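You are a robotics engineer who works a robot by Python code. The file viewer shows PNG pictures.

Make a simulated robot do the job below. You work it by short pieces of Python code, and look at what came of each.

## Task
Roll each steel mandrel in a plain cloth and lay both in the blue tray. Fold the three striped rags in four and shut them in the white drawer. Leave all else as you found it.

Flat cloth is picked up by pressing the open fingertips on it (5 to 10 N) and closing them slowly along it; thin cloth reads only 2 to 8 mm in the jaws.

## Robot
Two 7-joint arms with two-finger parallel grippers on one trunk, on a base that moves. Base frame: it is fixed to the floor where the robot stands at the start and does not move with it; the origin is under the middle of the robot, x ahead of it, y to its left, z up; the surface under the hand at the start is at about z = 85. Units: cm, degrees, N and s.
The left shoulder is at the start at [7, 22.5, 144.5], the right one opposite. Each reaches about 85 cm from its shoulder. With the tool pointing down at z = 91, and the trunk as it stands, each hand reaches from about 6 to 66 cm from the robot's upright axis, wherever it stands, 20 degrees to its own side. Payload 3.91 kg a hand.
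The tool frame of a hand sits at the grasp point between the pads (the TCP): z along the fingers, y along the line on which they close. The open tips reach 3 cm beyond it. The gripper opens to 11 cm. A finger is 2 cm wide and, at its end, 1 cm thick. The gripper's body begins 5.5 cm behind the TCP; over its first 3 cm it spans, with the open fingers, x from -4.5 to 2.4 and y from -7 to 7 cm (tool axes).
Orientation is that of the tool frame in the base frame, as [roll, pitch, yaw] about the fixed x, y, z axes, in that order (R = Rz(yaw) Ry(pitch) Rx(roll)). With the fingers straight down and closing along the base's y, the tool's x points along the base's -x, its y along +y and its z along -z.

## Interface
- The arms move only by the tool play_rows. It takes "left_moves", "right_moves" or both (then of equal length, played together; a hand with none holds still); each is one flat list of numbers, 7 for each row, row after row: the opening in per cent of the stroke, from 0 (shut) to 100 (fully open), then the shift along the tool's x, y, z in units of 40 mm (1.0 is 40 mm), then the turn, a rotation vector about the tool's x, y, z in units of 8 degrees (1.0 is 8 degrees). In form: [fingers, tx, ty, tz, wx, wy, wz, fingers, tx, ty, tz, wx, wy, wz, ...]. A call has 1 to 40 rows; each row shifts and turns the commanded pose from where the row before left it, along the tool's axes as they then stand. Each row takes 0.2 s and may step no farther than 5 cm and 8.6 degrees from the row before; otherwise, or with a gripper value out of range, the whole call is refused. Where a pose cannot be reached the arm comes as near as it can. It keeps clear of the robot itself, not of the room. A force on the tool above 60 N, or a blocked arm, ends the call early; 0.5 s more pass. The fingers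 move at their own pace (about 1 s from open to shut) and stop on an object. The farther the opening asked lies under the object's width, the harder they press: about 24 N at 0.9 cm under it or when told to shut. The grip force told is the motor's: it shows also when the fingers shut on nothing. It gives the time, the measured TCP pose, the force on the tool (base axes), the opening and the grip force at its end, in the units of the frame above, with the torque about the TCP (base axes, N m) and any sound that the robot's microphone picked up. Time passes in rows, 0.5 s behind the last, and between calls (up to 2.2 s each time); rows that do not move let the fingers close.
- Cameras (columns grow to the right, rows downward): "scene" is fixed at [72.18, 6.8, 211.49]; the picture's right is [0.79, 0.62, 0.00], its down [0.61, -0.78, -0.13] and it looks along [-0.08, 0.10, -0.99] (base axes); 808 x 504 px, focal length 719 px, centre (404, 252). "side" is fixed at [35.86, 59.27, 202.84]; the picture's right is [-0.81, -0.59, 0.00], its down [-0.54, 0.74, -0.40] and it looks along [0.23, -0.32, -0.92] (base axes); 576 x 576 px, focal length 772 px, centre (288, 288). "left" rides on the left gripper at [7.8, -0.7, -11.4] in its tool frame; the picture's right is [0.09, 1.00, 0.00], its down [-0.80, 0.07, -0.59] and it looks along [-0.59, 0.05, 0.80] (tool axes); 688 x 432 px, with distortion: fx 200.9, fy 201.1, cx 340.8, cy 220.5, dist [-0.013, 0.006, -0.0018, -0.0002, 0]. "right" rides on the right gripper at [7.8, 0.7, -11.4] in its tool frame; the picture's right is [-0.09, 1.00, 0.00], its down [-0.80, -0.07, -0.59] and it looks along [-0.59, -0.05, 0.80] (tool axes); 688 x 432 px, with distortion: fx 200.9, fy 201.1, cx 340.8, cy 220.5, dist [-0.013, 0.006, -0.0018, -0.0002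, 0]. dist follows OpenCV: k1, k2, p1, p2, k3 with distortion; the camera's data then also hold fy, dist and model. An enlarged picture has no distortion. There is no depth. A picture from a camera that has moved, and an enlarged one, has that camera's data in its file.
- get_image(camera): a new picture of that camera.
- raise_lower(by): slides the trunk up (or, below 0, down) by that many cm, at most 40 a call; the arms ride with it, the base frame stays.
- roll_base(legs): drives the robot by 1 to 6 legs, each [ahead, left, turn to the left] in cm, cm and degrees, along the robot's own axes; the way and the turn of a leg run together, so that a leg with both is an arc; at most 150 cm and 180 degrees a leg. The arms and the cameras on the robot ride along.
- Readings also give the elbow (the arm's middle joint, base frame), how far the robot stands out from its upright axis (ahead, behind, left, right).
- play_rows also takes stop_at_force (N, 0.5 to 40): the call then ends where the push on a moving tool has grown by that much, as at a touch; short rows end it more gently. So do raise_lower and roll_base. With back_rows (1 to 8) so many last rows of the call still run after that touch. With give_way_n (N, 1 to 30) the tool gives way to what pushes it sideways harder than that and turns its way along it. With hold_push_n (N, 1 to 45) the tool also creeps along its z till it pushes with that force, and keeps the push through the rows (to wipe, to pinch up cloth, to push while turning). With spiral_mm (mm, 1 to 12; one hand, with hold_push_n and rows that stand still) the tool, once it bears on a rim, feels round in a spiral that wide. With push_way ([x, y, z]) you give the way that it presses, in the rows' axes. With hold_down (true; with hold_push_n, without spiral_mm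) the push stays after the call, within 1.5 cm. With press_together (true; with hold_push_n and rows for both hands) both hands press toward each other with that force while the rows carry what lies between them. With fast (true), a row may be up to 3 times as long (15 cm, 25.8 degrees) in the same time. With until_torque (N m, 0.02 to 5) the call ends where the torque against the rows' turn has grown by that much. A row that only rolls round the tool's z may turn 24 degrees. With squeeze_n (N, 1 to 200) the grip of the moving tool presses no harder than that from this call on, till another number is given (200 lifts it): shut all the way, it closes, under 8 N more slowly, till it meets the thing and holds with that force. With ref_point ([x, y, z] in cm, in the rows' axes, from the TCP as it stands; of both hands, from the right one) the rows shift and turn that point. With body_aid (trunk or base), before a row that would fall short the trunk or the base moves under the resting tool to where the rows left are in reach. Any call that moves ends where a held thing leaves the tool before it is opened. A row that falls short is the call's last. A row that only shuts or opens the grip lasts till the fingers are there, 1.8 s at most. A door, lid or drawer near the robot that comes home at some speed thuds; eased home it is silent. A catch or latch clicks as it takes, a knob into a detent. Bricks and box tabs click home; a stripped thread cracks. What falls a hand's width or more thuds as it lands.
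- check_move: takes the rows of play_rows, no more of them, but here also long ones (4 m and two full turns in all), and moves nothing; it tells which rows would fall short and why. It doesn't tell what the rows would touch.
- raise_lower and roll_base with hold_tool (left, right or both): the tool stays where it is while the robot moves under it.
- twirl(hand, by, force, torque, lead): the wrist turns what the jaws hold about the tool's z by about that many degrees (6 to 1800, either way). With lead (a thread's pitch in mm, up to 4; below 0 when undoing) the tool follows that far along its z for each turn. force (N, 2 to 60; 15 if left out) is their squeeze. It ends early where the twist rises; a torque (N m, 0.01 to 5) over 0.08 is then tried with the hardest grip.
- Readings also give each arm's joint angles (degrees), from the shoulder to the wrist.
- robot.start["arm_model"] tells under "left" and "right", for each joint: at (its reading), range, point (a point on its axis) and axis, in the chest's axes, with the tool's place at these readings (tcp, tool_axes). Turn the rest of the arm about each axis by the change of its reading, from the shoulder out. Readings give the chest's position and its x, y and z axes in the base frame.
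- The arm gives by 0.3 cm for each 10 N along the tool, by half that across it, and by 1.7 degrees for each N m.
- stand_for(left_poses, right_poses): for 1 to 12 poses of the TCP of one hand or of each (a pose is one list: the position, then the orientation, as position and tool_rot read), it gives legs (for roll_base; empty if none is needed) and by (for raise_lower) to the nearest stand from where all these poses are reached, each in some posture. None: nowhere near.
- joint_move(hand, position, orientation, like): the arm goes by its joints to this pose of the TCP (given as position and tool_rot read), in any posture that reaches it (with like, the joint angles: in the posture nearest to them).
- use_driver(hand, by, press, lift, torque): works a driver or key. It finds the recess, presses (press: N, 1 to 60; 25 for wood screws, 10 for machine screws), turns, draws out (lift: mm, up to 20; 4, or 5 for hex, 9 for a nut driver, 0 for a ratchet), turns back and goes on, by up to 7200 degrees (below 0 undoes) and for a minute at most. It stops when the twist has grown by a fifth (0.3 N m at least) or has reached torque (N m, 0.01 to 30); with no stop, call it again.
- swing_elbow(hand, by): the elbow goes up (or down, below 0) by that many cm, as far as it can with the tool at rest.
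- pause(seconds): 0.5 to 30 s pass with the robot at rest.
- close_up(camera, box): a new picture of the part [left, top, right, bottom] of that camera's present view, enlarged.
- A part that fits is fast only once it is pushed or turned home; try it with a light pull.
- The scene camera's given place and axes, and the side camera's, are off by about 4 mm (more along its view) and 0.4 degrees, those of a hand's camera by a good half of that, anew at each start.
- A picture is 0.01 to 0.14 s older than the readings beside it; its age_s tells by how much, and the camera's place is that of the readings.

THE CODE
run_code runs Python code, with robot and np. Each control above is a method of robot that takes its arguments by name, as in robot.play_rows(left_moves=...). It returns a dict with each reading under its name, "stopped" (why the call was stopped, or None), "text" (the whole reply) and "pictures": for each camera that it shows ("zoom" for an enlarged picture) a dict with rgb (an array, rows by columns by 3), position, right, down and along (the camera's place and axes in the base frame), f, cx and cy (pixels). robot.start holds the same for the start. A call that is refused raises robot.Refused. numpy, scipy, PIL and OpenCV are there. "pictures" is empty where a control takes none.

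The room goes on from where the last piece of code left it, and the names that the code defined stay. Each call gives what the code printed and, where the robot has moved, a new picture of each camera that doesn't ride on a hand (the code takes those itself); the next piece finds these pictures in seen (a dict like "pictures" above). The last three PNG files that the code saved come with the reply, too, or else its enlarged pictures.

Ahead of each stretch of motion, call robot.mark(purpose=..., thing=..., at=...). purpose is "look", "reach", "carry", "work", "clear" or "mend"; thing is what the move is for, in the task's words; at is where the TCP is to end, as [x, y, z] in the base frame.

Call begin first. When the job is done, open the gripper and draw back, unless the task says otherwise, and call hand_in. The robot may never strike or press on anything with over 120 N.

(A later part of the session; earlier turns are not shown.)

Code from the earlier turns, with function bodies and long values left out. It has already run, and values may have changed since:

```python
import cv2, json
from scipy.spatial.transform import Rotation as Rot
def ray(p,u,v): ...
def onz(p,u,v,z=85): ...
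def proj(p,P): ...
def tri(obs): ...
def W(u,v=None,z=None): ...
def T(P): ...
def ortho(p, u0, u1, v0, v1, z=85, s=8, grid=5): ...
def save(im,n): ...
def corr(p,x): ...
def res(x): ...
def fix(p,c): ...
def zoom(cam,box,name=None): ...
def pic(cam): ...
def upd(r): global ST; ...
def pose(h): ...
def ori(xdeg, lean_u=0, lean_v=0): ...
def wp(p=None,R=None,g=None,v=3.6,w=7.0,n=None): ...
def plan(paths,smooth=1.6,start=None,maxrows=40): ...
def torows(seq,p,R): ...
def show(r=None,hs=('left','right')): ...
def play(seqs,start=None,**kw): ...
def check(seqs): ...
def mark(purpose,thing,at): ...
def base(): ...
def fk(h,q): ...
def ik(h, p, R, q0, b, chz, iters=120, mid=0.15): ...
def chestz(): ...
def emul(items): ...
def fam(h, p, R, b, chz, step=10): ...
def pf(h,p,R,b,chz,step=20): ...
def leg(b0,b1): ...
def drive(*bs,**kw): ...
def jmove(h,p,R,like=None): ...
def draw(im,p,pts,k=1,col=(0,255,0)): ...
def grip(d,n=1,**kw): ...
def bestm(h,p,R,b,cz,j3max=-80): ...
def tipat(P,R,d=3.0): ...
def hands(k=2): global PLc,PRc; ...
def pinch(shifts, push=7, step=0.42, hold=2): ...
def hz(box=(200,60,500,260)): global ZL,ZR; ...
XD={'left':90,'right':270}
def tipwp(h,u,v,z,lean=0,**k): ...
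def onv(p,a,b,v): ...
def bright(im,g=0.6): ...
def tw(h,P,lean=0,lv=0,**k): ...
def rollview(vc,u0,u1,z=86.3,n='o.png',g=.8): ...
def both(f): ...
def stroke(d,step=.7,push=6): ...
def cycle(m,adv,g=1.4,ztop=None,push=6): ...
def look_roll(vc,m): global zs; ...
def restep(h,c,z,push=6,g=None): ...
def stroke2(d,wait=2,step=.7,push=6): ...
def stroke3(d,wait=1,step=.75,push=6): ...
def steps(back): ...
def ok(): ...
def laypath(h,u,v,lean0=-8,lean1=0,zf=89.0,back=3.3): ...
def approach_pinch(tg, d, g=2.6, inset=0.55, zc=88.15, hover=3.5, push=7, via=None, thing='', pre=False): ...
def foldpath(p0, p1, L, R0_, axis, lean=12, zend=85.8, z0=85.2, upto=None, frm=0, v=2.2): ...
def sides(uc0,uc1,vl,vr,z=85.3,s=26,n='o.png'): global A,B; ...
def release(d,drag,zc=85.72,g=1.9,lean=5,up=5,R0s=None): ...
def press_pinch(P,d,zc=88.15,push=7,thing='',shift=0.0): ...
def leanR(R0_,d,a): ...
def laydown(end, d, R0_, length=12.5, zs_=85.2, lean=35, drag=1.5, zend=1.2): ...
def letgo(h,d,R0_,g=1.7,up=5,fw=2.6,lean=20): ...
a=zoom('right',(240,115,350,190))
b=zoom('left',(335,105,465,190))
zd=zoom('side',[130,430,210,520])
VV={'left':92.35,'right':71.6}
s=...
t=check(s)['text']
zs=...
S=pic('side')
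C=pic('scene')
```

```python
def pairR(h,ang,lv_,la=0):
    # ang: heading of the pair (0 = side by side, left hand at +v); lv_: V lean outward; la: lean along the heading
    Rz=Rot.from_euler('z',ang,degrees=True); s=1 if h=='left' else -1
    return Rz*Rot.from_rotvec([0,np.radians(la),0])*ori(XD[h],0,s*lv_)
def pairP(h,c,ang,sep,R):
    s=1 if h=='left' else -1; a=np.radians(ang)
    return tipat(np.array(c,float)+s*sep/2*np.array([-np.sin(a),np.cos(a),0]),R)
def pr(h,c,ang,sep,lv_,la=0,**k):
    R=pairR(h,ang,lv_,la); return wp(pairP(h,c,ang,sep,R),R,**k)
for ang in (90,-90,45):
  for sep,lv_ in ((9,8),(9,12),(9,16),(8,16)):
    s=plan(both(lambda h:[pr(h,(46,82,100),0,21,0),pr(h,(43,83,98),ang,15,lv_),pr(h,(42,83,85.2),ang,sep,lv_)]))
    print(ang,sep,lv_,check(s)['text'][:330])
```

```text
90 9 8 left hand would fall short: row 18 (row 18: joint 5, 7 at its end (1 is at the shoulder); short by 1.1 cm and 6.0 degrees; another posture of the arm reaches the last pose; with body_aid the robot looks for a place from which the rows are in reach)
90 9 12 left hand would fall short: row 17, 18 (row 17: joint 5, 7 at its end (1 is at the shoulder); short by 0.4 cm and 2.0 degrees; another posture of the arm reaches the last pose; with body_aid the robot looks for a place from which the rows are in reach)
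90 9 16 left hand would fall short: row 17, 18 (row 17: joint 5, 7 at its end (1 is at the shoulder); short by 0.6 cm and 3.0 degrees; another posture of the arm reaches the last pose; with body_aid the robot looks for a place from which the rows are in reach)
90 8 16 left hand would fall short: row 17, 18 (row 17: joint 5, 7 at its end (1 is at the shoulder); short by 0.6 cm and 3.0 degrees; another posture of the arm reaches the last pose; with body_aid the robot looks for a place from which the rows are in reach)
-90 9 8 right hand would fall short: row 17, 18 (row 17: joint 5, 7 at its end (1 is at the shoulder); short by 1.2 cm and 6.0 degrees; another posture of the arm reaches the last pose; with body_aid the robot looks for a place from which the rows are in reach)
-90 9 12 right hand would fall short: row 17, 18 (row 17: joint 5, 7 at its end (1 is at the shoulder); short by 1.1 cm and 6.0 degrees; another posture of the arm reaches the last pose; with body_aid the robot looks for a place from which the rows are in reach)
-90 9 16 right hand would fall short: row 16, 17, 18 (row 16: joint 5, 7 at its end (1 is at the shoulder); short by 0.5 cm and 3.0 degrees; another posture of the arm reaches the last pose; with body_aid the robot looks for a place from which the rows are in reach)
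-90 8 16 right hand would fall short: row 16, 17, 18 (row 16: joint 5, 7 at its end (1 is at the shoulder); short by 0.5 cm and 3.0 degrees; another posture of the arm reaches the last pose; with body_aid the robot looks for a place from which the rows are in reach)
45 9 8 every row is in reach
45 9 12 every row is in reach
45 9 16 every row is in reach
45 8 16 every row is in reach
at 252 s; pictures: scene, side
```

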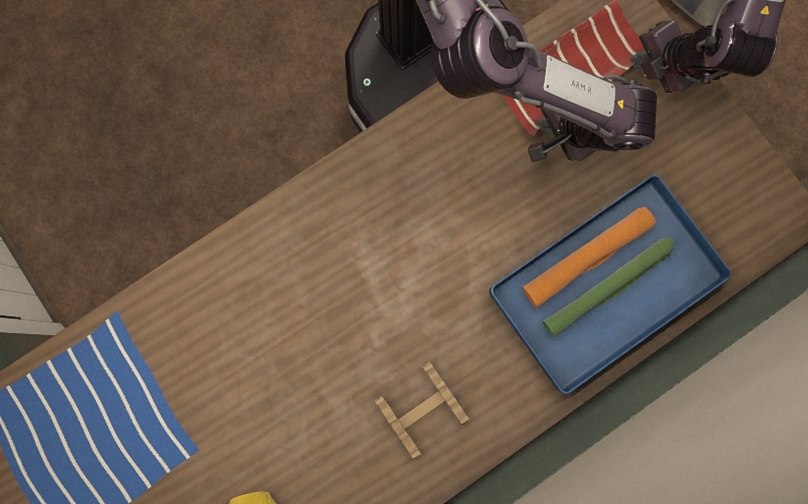

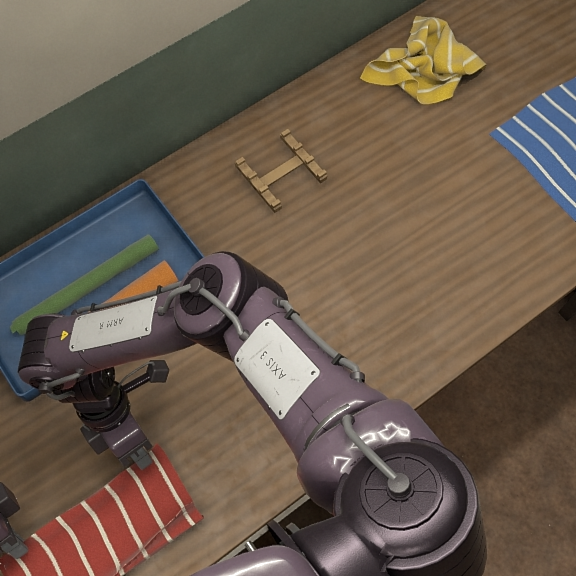

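```python
for ang,c,sep,lv_ in [(0,(42,79),9,0),(0,(42,79),9,4),(0,(42,79),9,8),(0,(42,79),7,8),(45,(42,79),9,4),(-45,(42,79),9,8),(-45,(47,79),9,8),(-45,(52,79),9,8),(70,(42,83),9,8),(80,(42,83),9,8),(90,(42,90),9,8),(90,(42,73),9,8),(90,(48,79),9,8),(90,(48,90),9,8),(90,(35,90),9,8)]:
    s=plan(both(lambda h:[pr(h,(46,82,100),0,21,0),pr(h,(*c,98),ang,15,lv_),pr(h,(*c,85.2),ang,sep,lv_)]))
    print(ang,c,sep,lv_,check(s)['text'][:230])
```

```text
0 (42, 79) 9 0 every row is in reach
0 (42, 79) 9 4 every row is in reach
0 (42, 79) 9 8 every row is in reach
0 (42, 79) 7 8 every row is in reach
45 (42, 79) 9 4 every row is in reach
-45 (42, 79) 9 8 every row is in reach
-45 (47, 79) 9 8 every row is in reach
-45 (52, 79) 9 8 every row is in reach
70 (42, 83) 9 8 every row is in reach
80 (42, 83) 9 8 every row is in reach
90 (42, 90) 9 8 right hand would fall short: row 22, 23 (row 22: the arm would meet the robot's body; short by 1.5 cm and 0.0 degrees; the last pose is in reach with the trunk moved by -35.0 cm; with body_aid the robot looks for a place from whic
90 (42, 73) 9 8 left hand would fall short: row 17, 18 (row 17: joint 5, 7 at its end (1 is at the shoulder); short by 1.8 cm and 7.0 degrees; another posture of the arm reaches the last pose; with body_aid the robot looks for a place from which 
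90 (48, 79) 9 8 left hand would fall short: row 18 (row 18: joint 5, 7 at its end (1 is at the shoulder); short by 0.4 cm and 2.0 degrees; another posture of the arm reaches the last pose; with body_aid the robot looks for a place from which the 
90 (48, 90) 9 8 right hand would fall short: row 19, 20, 21, 22, 23 (row 19: the arm would meet the robot's body; short by 1.4 cm and 2.0 degrees; the last pose is in reach with the trunk moved by -35.0 cm; with body_aid the robot looks for a pla
90 (35, 90) 9 8 left hand would fall short: row 18 (row 18: joint 5, 7 at its end (1 is at the shoulder); short by 1.4 cm and 6.0 degrees; another posture of the arm reaches the last pose; with body_aid the robot looks for a place from which the
at 252 s; pictures: scene, side
```

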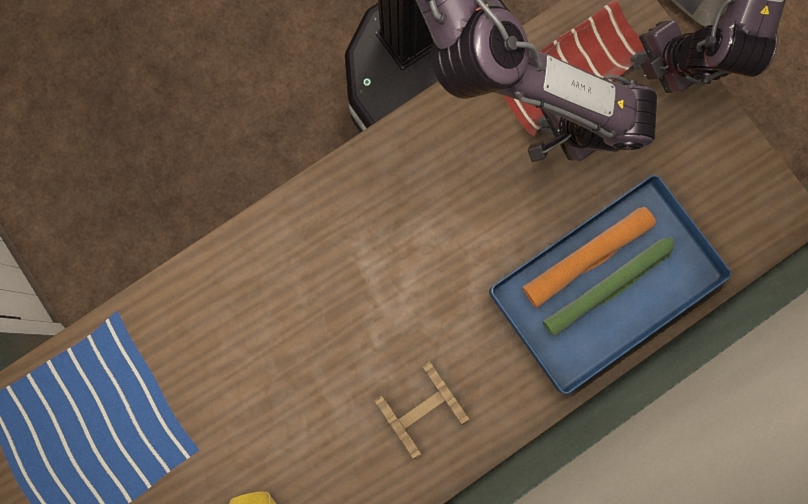

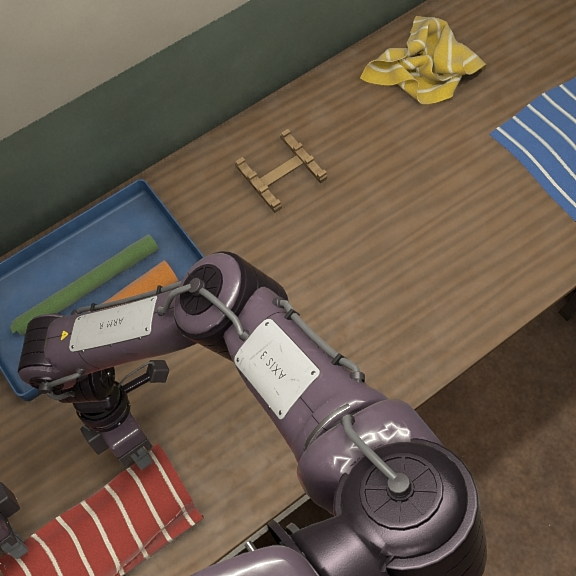

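```python
for ang,c,sep,lv_ in [(0,(42,79),8,0),(0,(42,79),6,0),(0,(42,79),3,0),(0,(42,79),3,8),(0,(42,79),-4,0)]:
    s=plan(both(lambda h:[pr(h,(46,82,100),0,21,0),pr(h,(*c,98),ang,15,lv_),pr(h,(*c,85.2),ang,sep,lv_)]))
    print(ang,c,sep,lv_,check(s)['text'][:230])
Z=zoom('side',(0,340,230,570),'z.png'); Z2=zoom('scene',(500,0,790,180),'z2.png')
```

```text
0 (42, 79) 8 0 every row is in reach
0 (42, 79) 6 0 left hand would fall short: row 11 (row 11: the arm would meet the other arm; short by 1.1 cm and 0.0 degrees; another posture of the arm reaches the last pose; with body_aid the robot looks for a place from which the rows are in 
0 (42, 79) 3 0 left hand would fall short: row 10, 11 (row 10: the arm would meet the other arm; short by 2.1 cm and 0.0 degrees; another posture of the arm reaches the last pose; with body_aid the robot looks for a place from which the rows are
0 (42, 79) 3 8 every row is in reach
0 (42, 79) -4 0 left hand would fall short: row 9 (row 9: the arm would meet the other arm; short by 1.4 cm and 0.0 degrees; another posture of the arm reaches the last pose; with body_aid the robot looks for a place from which the rows are in re
at 252 s; pictures: scene, side, z.png, z2.png
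```

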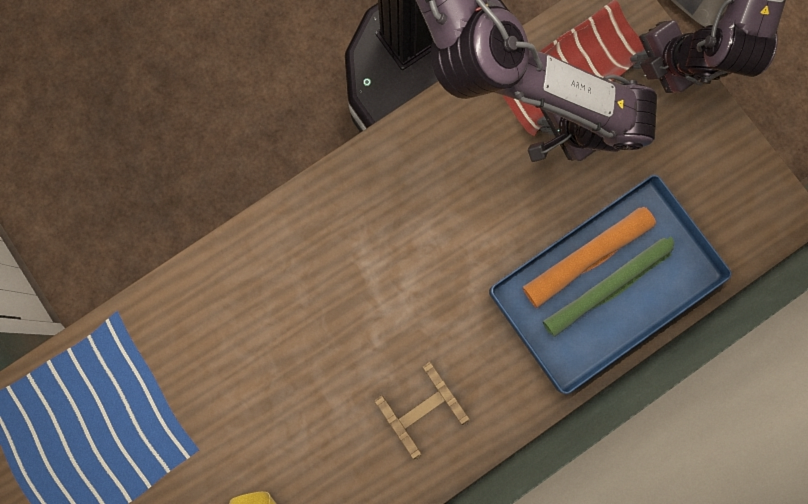

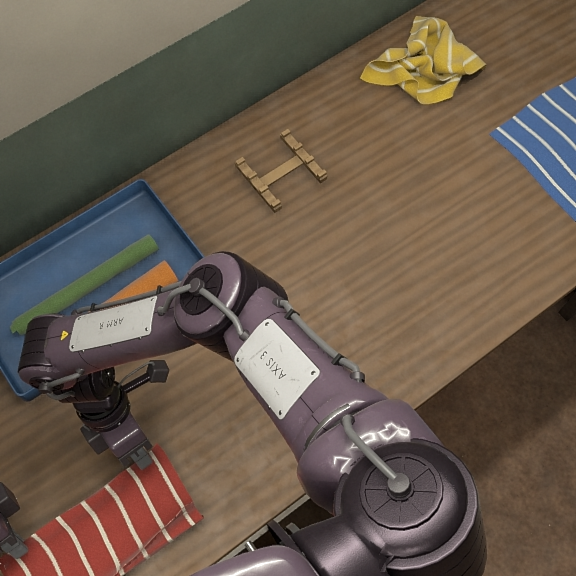

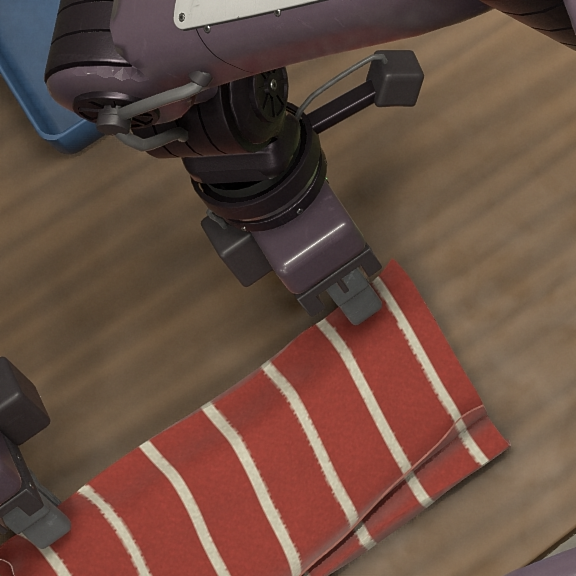

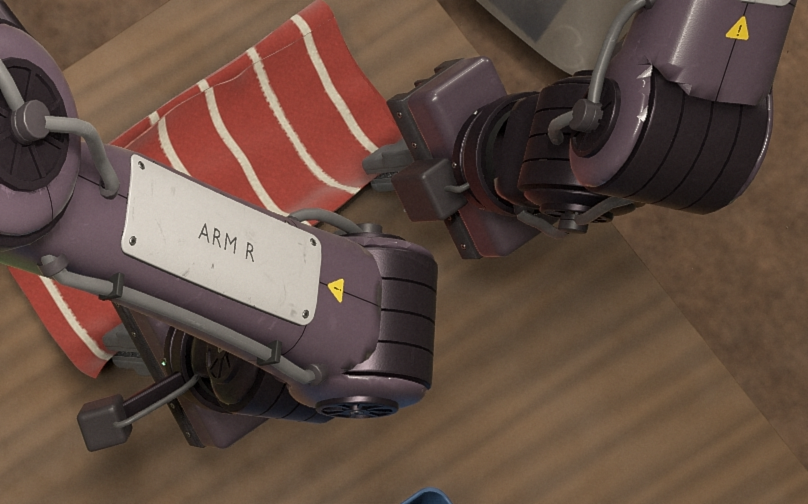

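```python
def tpts(h,pts):
    p,R=pose(h); return [p+R.apply(x) for x in pts]
def wire(im,p,h,x0,x1,y0,y1,z0,z1,col=(0,255,0)):
    c=np.array([[x,y,z] for x in (x0,x1) for y in (y0,y1) for z in (z0,z1)],float); a=proj(p,W(np.array(tpts(h,c))))
    for i in range(8):
        for j in range(i):
            if bin(i^j).count('1')==1: cv2.line(im,tuple(int(round(t)) for t in a[i]),tuple(int(round(t)) for t in a[j]),col,1,cv2.LINE_AA)
Z2=zoom('scene',(615,10,715,95)); Z=zoom('side',(55,390,175,485))
a=bright(Z2['rgb']).copy(); b=bright(Z['rgb']).copy()
wire(a,Z2,'left',-5.7,-2.2,-1.8,1.8,-10.5,-6.5); wire(b,Z,'right',-5.7,-2.2,-1.8,1.8,-10.5,-6.5)
save(a,'z2.png'); save(b,'z.png')
```

```text
at 252 s; pictures: z2.png, z.png
```

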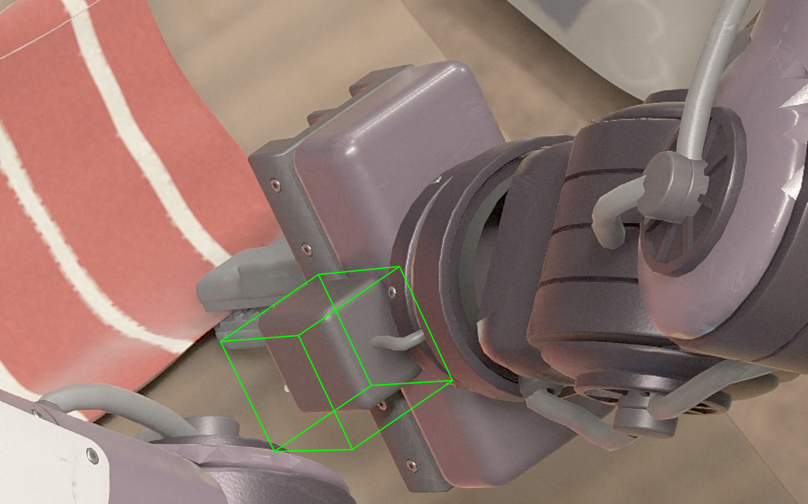

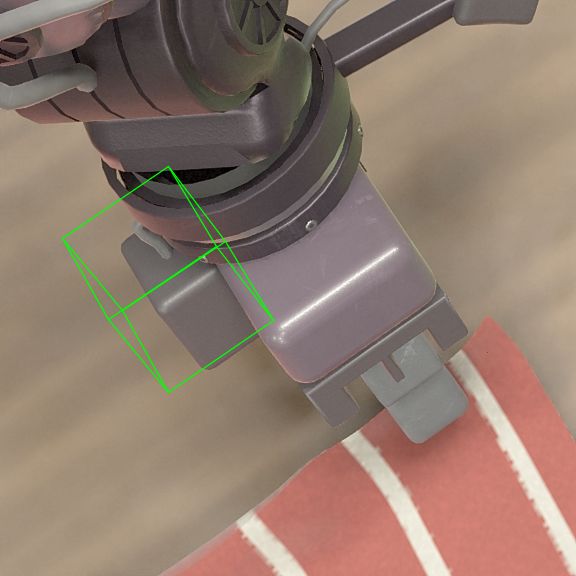

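```python
def laypair(end,ang,sep,L,zs=85.1,lv_=0,lean=25,sgn=1,graze=3.5,zend=1.3,drag=1.0):
    # spine centre ends at `end` (u,v); travel along heading ang (sgn=+1) or against it (-1); L: hanging length under the tips
    a=np.radians(ang); d=sgn*np.array([np.cos(a),np.sin(a),0]); E=np.array([end[0],end[1],zs+zend])
    H=L-zend; D=H-1.2+drag
    pts=[(D+graze+1.0,H+.7,0,3.0),(D,H-1.2,.25*lean,1.5),(.5*D,.5*(H-1.2),.6*lean,1.8),(1.3,.9,lean,1.7),(0,0,lean,1.0)]
    return both(lambda h:[pr(h,E-d*b+[0,0,up],ang,sep,lv_,sgn*la,v=v) for b,up,la,v in pts])
b0=base(); print(b0,chestz())
for end,ang,lean in [((52.2,68),-22,10),((52.2,68),-22,15),((52.2,68),-22,20),((52,72),-15,15),((52,72),-15,20),((51,72),-10,20),((50,74),0,20)]:
    P=laypair(end,ang,20.9,14.3,lean=lean)
    s=plan(both(lambda h:[pr(h,(42,81,95),0,20.9,0,10)]+P[h]))
    print(end,ang,lean,P['left'][0]['p'].round(1),P['right'][0]['p'].round(1),check(s)['text'][:150])
```

```text
[ 8.84601104 78.83710921  0.1       ] 144.58
(52.2, 68) -22 10 [ 40.1  84.2 103.1] [ 32.2  64.8 103.1] left hand would fall short: row 22 (row 22: the arm would meet the robot's body; short by 0.5 cm and 0.0 degrees; the last pose is in reach with the t
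(52.2, 68) -22 15 [ 40.1  84.2 103.1] [ 32.2  64.8 103.1] left hand would fall short: row 21, 22, 23 (row 21: the arm would meet the robot's body; short by 0.3 cm and 0.0 degrees; the last pose is in reach wi
(52.2, 68) -22 20 [ 40.1  84.2 103.1] [ 32.2  64.8 103.1] left hand would fall short: row 21, 22, 23 (row 21: the arm would meet the robot's body; short by 1.6 cm and 2.0 degrees; the last pose is in reach wi
(52, 72) -15 15 [ 38.   86.6 103.1] [ 32.6  66.4 103.1] every row is in reach
(52, 72) -15 20 [ 38.   86.6 103.1] [ 32.6  66.4 103.1] left hand would fall short: row 21, 22 (row 21: the arm would meet the robot's body; short by 0.5 cm and 0.0 degrees; another posture of the arm reach
(51, 72) -10 20 [ 35.8  85.3 103.1] [ 32.1  64.7 103.1] every row is in reach
(50, 74) 0 20 [ 32.7  84.4 103.1] [ 32.7  63.6 103.1] every row is in reach
at 252 s; pictures: scene, side
```

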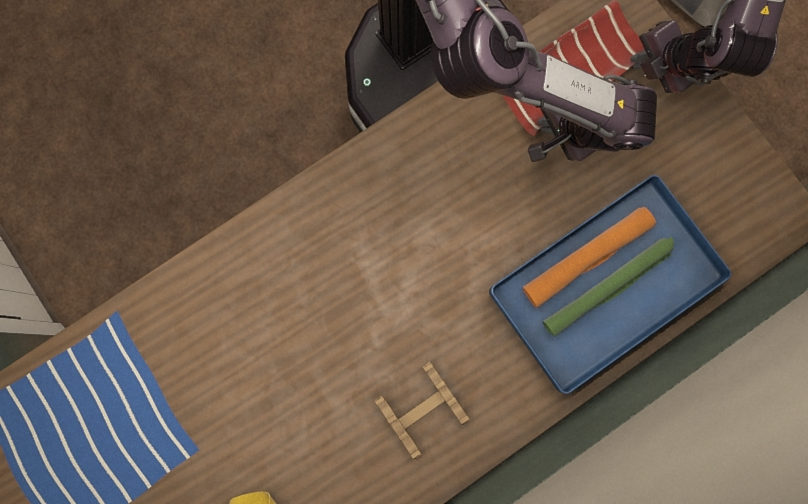

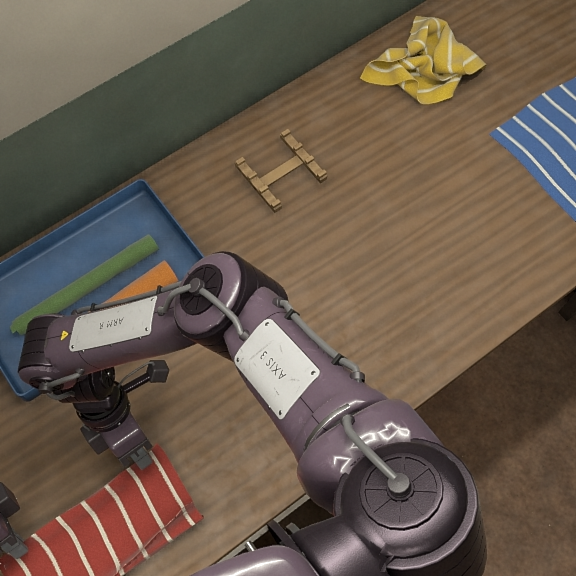

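```python
LP=laypair((52,72),-15,20.9,14.3,lean=15)
st=both(lambda h:wp(LP[h][0]['p']+[0,0,.8],LP[h][0]['R'],v=2.4))
s=plan(both(lambda h:[pr(h,(42.5,80.5,94),-5,20.9,0,12,v=2.4),st[h]]))
t=check(s)['text']; print(t)
if t.startswith('every'):
    mark('mend','red striped rag',st['right']['p']); r=play(s); show(r)
    hands(1); hz((150,0,540,300))
```

```text
every row is in reach
left p [ 38.02  86.52 103.89] x [ 0.26  0.97 -0.  ] z [-0.01  0.   -1.  ] F [0.7 0.3 0.3] w 0.23 gf 24.0 q [80, 27, -111, 121, -72, -21, 78] el [ 43. 113. 139.]
right p [ 32.55  66.43 103.93] x [-0.26 -0.97  0.  ] z [-0.01  0.   -1.  ] F [-1.4  0.3  0. ] w 0.23 gf 23.9 q [78, 38, -115, 133, -71, -29, 108] el [ 40.  40. 138.]
   left joints allow a turn about the tool's z of [260.0, -100.0]
   right joints allow a turn about the tool's z of [60.0, -290.0]
at 256 s; pictures: scene, side, l.png, r.png, h.png
```

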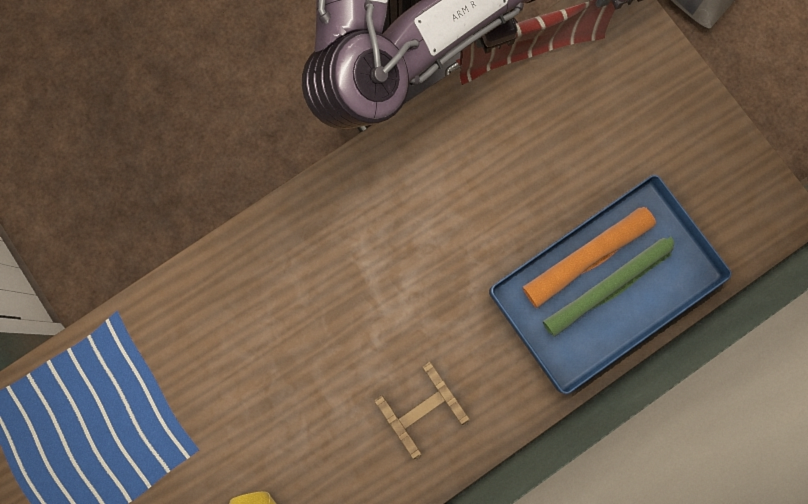

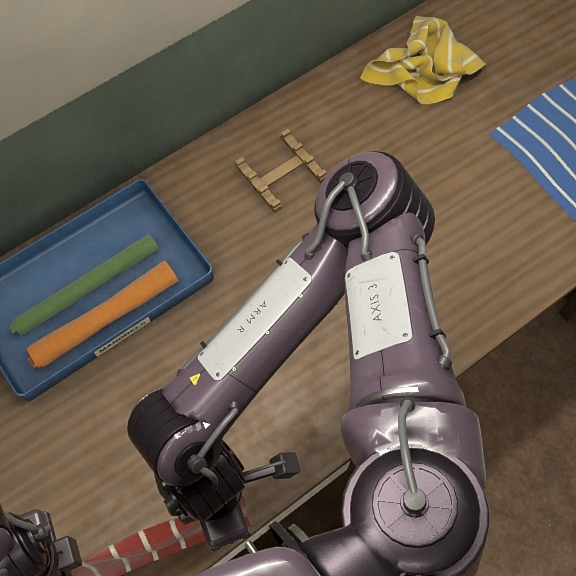

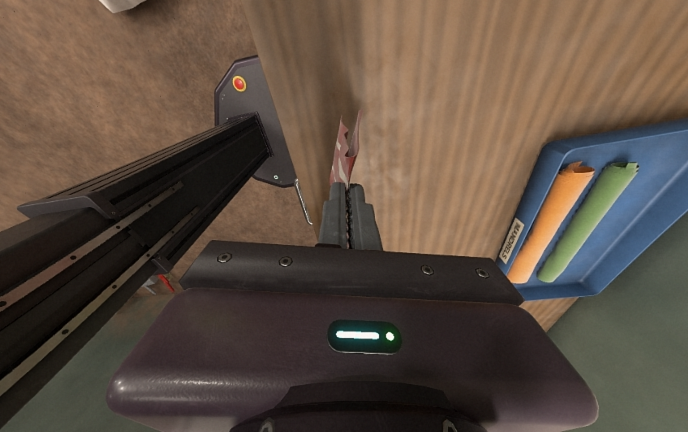

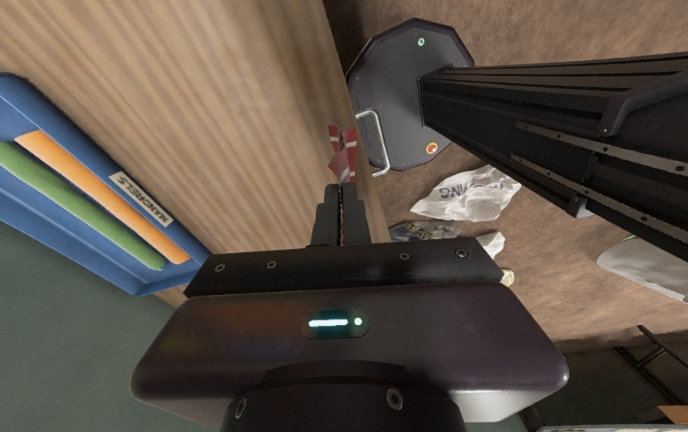

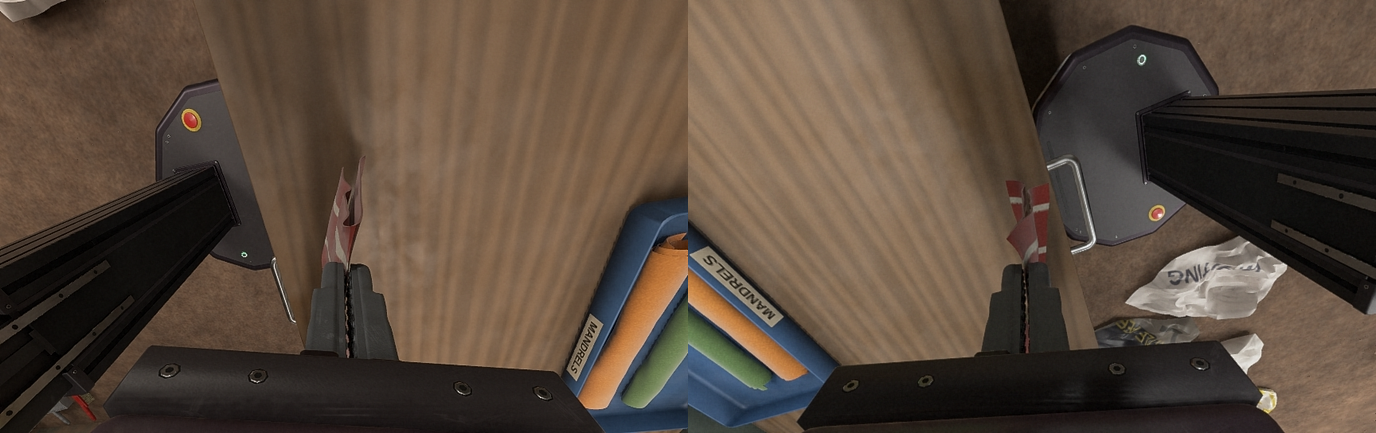

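```python
ZL=zoom('left',(290,95,410,195)); ZR=zoom('right',(285,105,405,200)); ZS=zoom('scene',(440,0,660,110))
def hangmarks(im,p,ang,c,ends=(-14,14),zs=(100.9,95,90,86.6,85.05)):
    a=np.radians(ang); e=np.array([-np.sin(a),np.cos(a),0])
    for k in ends: draw(im,p,[np.array([c[0],c[1],z])+e*k for z in zs])
    return im
c=(pose('left')[0]+pose('right')[0])/2
save(np.hstack([hangmarks(bright(ZL['rgb'],.7).copy(),ZL,-15,c,(14,)),cv2.resize(hangmarks(bright(ZR['rgb'],.7).copy(),ZR,-15,c,(-14,)),ZL['rgb'].shape[1::-1])]),'h.png')
save(hangmarks(bright(ZS['rgb'],.7).copy(),ZS,-15,c,(-14,-7,0,7,14)),'z.png'); print(c,ZL['rgb'].shape,ZR['rgb'].shape)
```

```text
[ 35.28378791  76.47728313 103.91      ] (433, 688, 3) (433, 688, 3)
at 256 s; pictures: h.png, z.png
```

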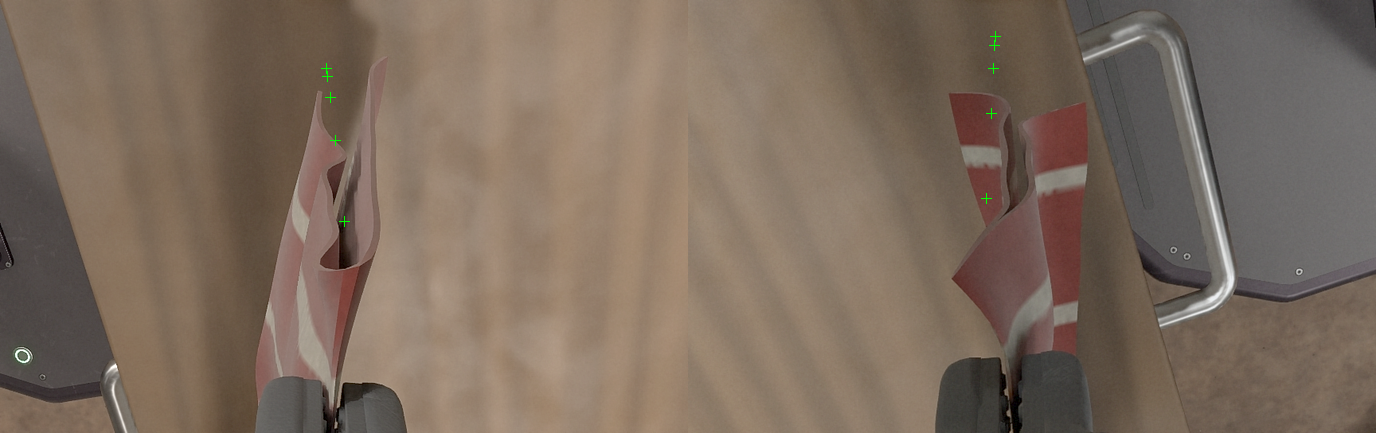

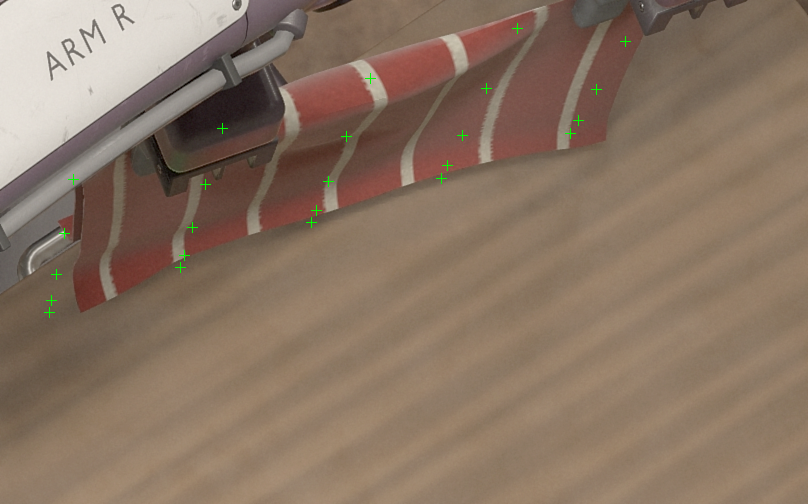

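```python
for o in ([(ZL,385,58),(ZS,605,140)],[(ZR,261,94),(ZS,80,312)],[(ZR,398,102),(ZS,58,221)]):
    X,e=tri(o); print(T(X).round(2),np.round(e,2))
# shorter half, left corner: on the plane 14 cm along the spine
a=np.radians(-15); e=np.array([-np.sin(a),np.cos(a),0])
for k in (13.5,14,14.5):
  for px in ((319,92),(385,58)):
    o=T(ZL['position']); d=T(ray(ZL,*px)); t=(k-(o-c)@e)/(d@e); print(k,px,(o+t*d).round(2))
```

```text
[40.61 90.25 87.06] [0.01 0.01]
[33.23 63.51 87.58] [0.02 0.02]
[29.69 64.41 90.55] [0. 0.]
13.5 (319, 92) [38.6  89.56 86.19]
13.5 (385, 58) [41.16 88.88 77.34]
14 (319, 92) [38.65 90.07 89.36]
14 (385, 58) [40.92 89.46 81.49]
14.5 (319, 92) [38.69 90.58 92.54]
14.5 (385, 58) [40.69 90.04 85.63]
at 256 s; pictures: none, as the robot has not moved
```

```python
path=both(lambda h:[pr(h,(26.8,78,100.5),-2,20.9,0,10,v=2.2),pr(h,(26.0,78,95.5),0,20.9,0,12,v=2.0),pr(h,(29,78,94.5),0,20.9,0,12,v=1.6),pr(h,(37.5,76.8,94.5),-6,20.9,0,12,v=2.0),
     pr(h,(44.5,75,91),-12,20.9,0,14,v=2.0),pr(h,(50.3,73.4,87.2),-15,20.9,0,16,v=1.8),pr(h,(51.6,73,86.4),-15,20.9,0,16,v=1.0)])
s=plan(path); t=check(s)['text']; print(len(s['left']),t)
if t.startswith('every'):
    mark('work','red striped rag',path['right'][-1]['p']); r=play(s); show(r)
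    sides(30,60,83,63)
```

```text
27 every row is in reach
left p [55.17 82.84 89.33] x [0.26 0.97 0.  ] z [-0.26  0.07 -0.96] F [ 0.1 -0.4  1. ] w 0.23 gf 23.5 q [66, -10, -125, 33, -66, 19, 35] el [ 42.  95. 132.]
right p [49.83 62.65 89.44] x [-0.26 -0.97  0.  ] z [-0.26  0.07 -0.96] F [ 1.3 -3.6  0.3] w 0.23 gf 23.8 q [69, 26, -116, 72, -57, 5, 63] el [ 41.  45. 134.]
   left joints allow a turn about the tool's z of [220.0, -170.0]
   right joints allow a turn about the tool's z of [130.0, -250.0]
at 263 s; pictures: scene, side, o.png, h.png
```

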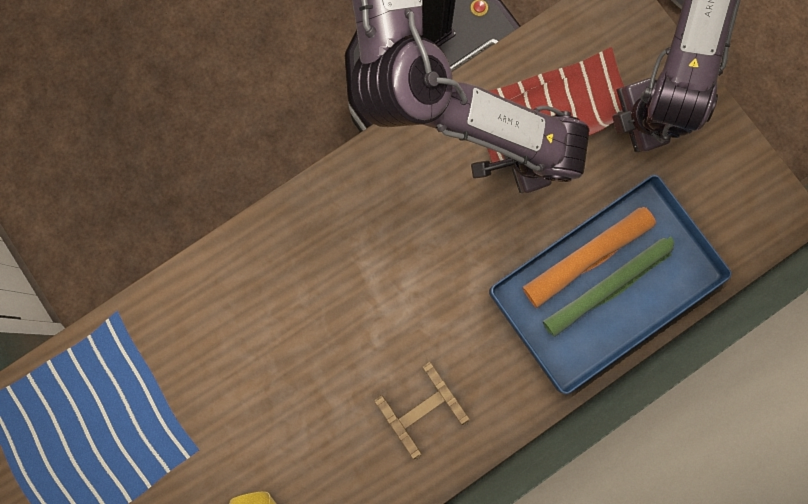

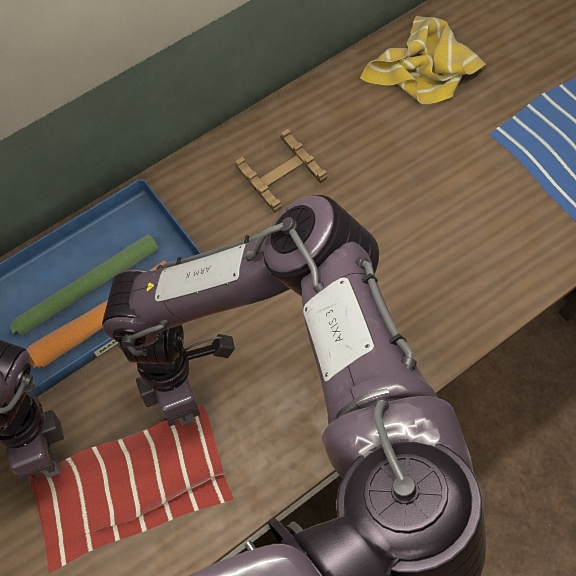

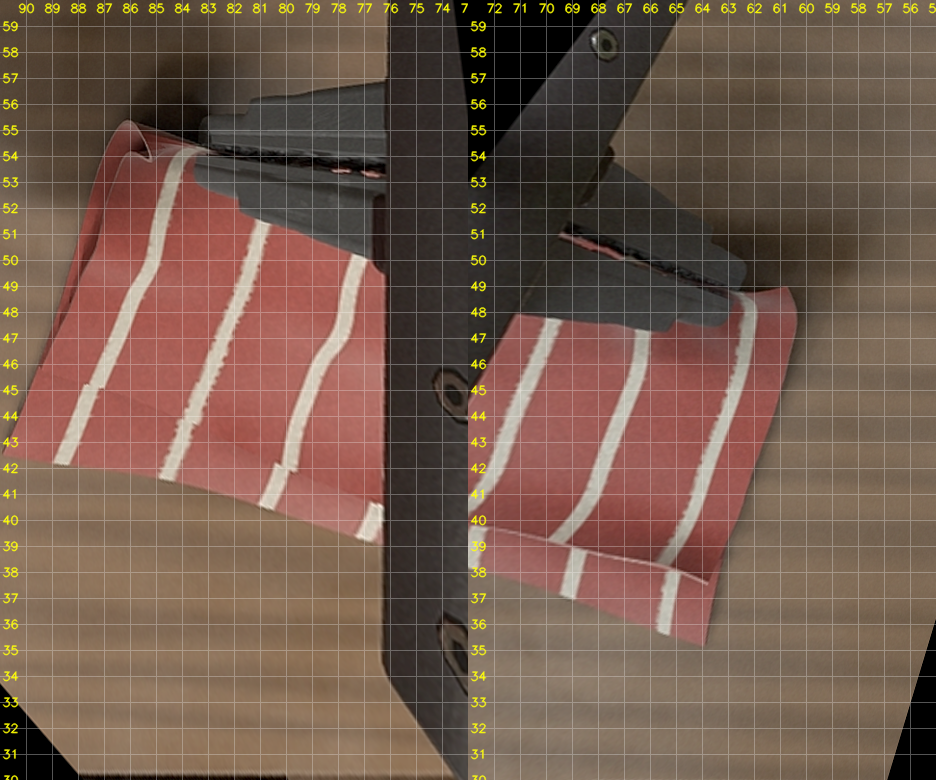

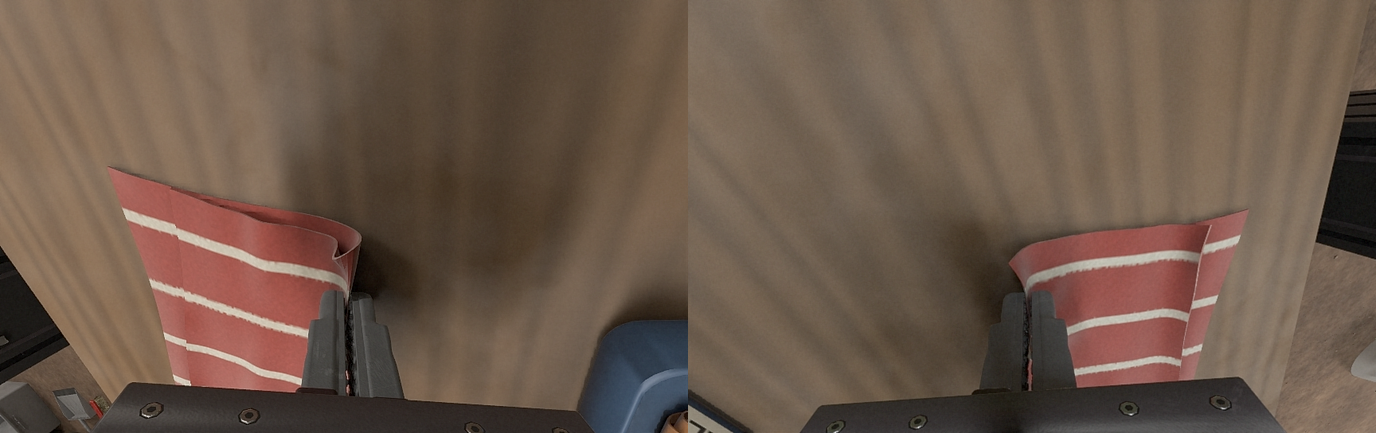

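```python
ZS2=zoom('scene',(430,20,520,80)); save(ZS2['rgb'],'z.png'); save(bright(ZR['rgb'],.7),'z2.png')
ZD=zoom('side',(200,456,350,576),'z3.png')
```

```text
at 263 s; pictures: z.png, z2.png, z3.png
```

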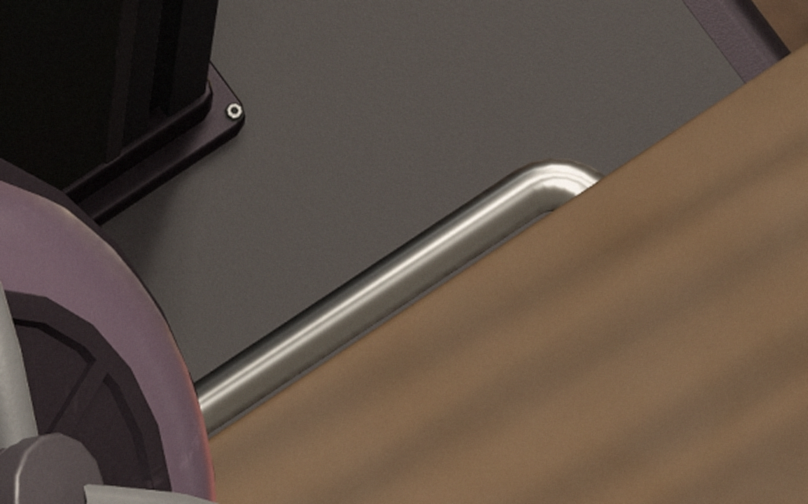

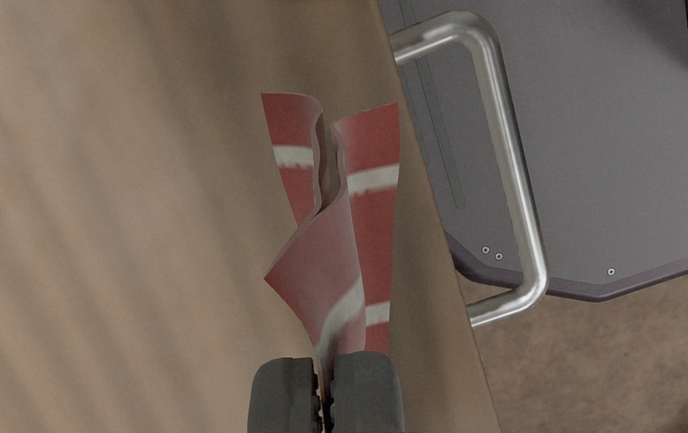

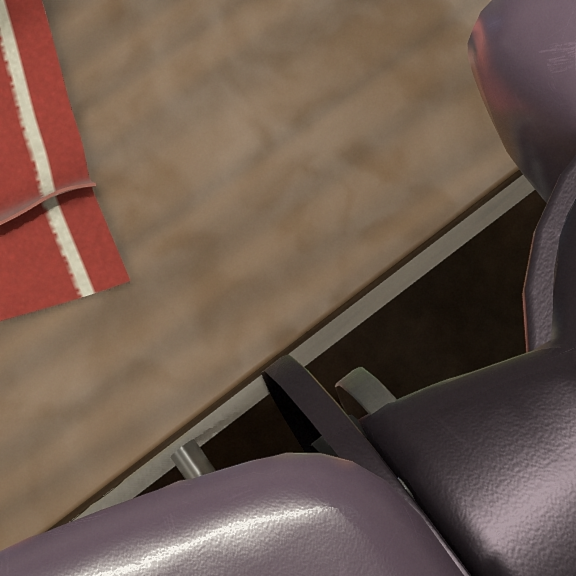

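```python
X,e=tri([(ZS2,553,182),(ZR,533,291)]); print(T(X).round(2),e)
for z in (75,76,77,78): print(z,[T(onz(ZR,*px,z)).round(2) for px in ((477,30),(505,150),(533,291))],T(onz(ZS2,400,275,z)).round(2))
print('dia',np.linalg.norm(onz(ZS2,385,262,76)-onz(ZS2,411,298,76)))
for h in ('left','right'):
  for b,chz in (((-8,70,0),144.5),((-8,70,0),132.5),((-15,70,0),132.5)):
    for p,R in (((25.8,71,76.5),ori(XD[h],-45)),((14,71,76.5),ori(XD[h],-20)),((3,71,76.5),ori(XD[h],0))):
        if h=='right': pf(h,p,R,b,chz,step=40)
```

```text
[26.27 77.06 76.21] [0.08441054506453992, 0.08441054506450564]
75 [array([25.88, 66.36, 75.  ]), array([25.89, 71.15, 75.  ]), array([26.12, 77.7 , 75.  ])] [25.77 73.07 75.  ]
76 [array([25.98, 66.18, 76.  ]), array([25.99, 70.85, 76.  ]), array([26.21, 77.24, 76.  ])] [26.08 72.74 76.  ]
77 [array([26.08, 66.  , 77.  ]), array([26.09, 70.55, 77.  ]), array([26.3 , 76.78, 77.  ])] [26.38 72.41 77.  ]
78 [array([26.18, 65.82, 78.  ]), array([26.19, 70.25, 78.  ]), array([26.4 , 76.31, 78.  ])] [26.68 72.08 78.  ]
dia 1.0763364628341683
right (25.8, 71, 76.5) (-8, 70, 0) 144.5
     [-15 -19 -20  50  27   7 -92] [ -6.  58. 117.] 4
     [ -3  -6 -60  44  44 -13 -55] [ -2.  52. 115.] 17
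     [  13    1 -100   44   44  -40  -20] [  5.  49. 115.] 24
     [  37   -5 -140   53    3  -62   47] [ 16.  51. 120.] 7
right (14, 71, 76.5) (-8, 70, 0) 144.5
     [ -31  -21  -20   69   30  -18 -104] [-14.  59. 120.] 2
     [-14   3 -60  67  37 -40 -60] [ -7.  47. 115.] 26
     [  14   14 -100   71   15  -57   -3] [  6.  42. 116.] 37
     [  43   -6 -140   68  -31  -49   79] [ 18.  52. 122.] 7
right (3, 71, 76.5) (-8, 70, 0) 144.5
     [ -39  -23  -20   73   37  -33 -110] [-17.  60. 122.] 0
     [-20   7 -60  75  25 -56 -51] [-10.  45. 116.] 30
     [  15   14 -100   75  -23  -56   30] [  6.  42. 116.] 37
     [  41   -7 -140   73  -37  -35   85] [ 17.  52. 121.] 7
right (25.8, 71, 76.5) (-8, 70, 0) 132.5
     [ -36  -26  -20   87   24   -5 -115] [-15.  61. 110.] -3
     [-13   5 -60  82  53 -28 -77] [ -7.  47. 103.] 28
     [  16   14 -100   80   62  -55  -45] [  7.  42. 104.] 22
     [  60  -10 -140   82  -54  -68  104] [ 24.  54. 117.] 7
right (14, 71, 76.5) (-8, 70, 0) 132.5
     [ -54  -38  -20   98   31  -20 -134] [-19.  66. 117.] -15
     [-23   6 -60  95  58 -49 -88] [-12.  46. 104.] 26
     [  17   23 -100   99   27  -75  -17] [  7.  37. 105.] 40
     [  64  -13 -140   95  -58  -47  115] [ 24.  55. 118.] 7
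right (3, 71, 76.5) (-8, 70, 0) 132.5
     [  26   15 -100   98  -64  -64   73] [ 12.  41. 106.] 20
     [  61  -14 -140  100  -52  -34  114] [ 24.  56. 117.] 7
right (25.8, 71, 76.5) (-15, 70, 0) 132.5
     [ -23  -24  -20   80   28  -11 -110] [-17.  60. 107.] -1
     [ -2   4 -60  76  47 -34 -70] [ -8.  47. 102.] 27
     [  27   15 -100   77   42  -59  -27] [  5.  41. 106.] 38
     [  65   -7 -140   78  -39  -61   89] [ 18.  52. 119.] 7
right (14, 71, 76.5) (-15, 70, 0) 132.5
     [ -38  -35  -20   93   41  -28 -131] [-22.  65. 112.] -12
     [-11   7 -60  91  50 -59 -78] [-13.  45. 103.] 30
     [  37   18 -100   93  -39  -67   47] [  9.  40. 109.] 41
     [  70  -10 -140   91  -49  -40  105] [ 19.  54. 121.] 7
right (3, 71, 76.5) (-15, 70, 0) 132.5
     [  35   14 -100   94  -66  -54   73] [  9.  42. 108.] 18
     [  69  -11 -140   98  -47  -26  108] [ 19.  54. 121.] 7
at 263 s; pictures: none, as the robot has not moved
```

```python
def letgo_pair(end,ang,sep,lv_,lean,sgn=1,g=1.6,up=6,fw=1.6):
    a=np.radians(ang); d=sgn*np.array([np.cos(a),np.sin(a),0]); E=np.array(end,float)
    return both(lambda h:[pr(h,E+d*.2+[0,0,.05],ang,sep,lv_,sgn*lean,g=1.2,n=2),pr(h,E+d*.6+[0,0,.3],ang,sep,lv_,sgn*lean*.9,g=g,n=2),pr(h,E+d*fw+[0,0,2.4],ang,sep,lv_,sgn*lean*.5,v=1.1),pr(h,E+d*fw+[0,0,up],ang,sep,lv_,0,v=2)])
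P=letgo_pair((51.6,73,86.4),-15,20.9,0,16,fw=1.2)
for h in P: P[h]+= [wp((43,78.8+(17 if h=='left' else -13),100),ori(XD[h],-10),g=3.5)]
s=plan(P); t=check(s)['text']; print(len(s['left']),t)
if t.startswith('every'):
    mark('clear','red striped rag',P['right'][-1]['p']); r=play(s); show(r)
    sides(30,60,85,63)
```

```text
15 every row is in reach
left p [43.09 95.86 99.97] x [ 0.  1. -0.] z [ 0.17 -0.   -0.99] F [0.4 0.2 0.7] w 3.39 gf 0.1 q [81, 45, -122, 120, -54, -33, 68] el [ 38. 122. 140.]
right p [43.05 65.83 99.98] x [-0. -1. -0.] z [ 0.17  0.   -0.99] F [1.5 1.2 0.7] w 3.36 gf 0.1 q [79, 38, -119, 118, -59, -33, 75] el [ 40.  39. 139.]
   left joints allow a turn about the tool's z of [250.0, -110.0]
   right joints allow a turn about the tool's z of [100.0, -260.0]
at 267 s; pictures: scene, side, o.png, h.png
```

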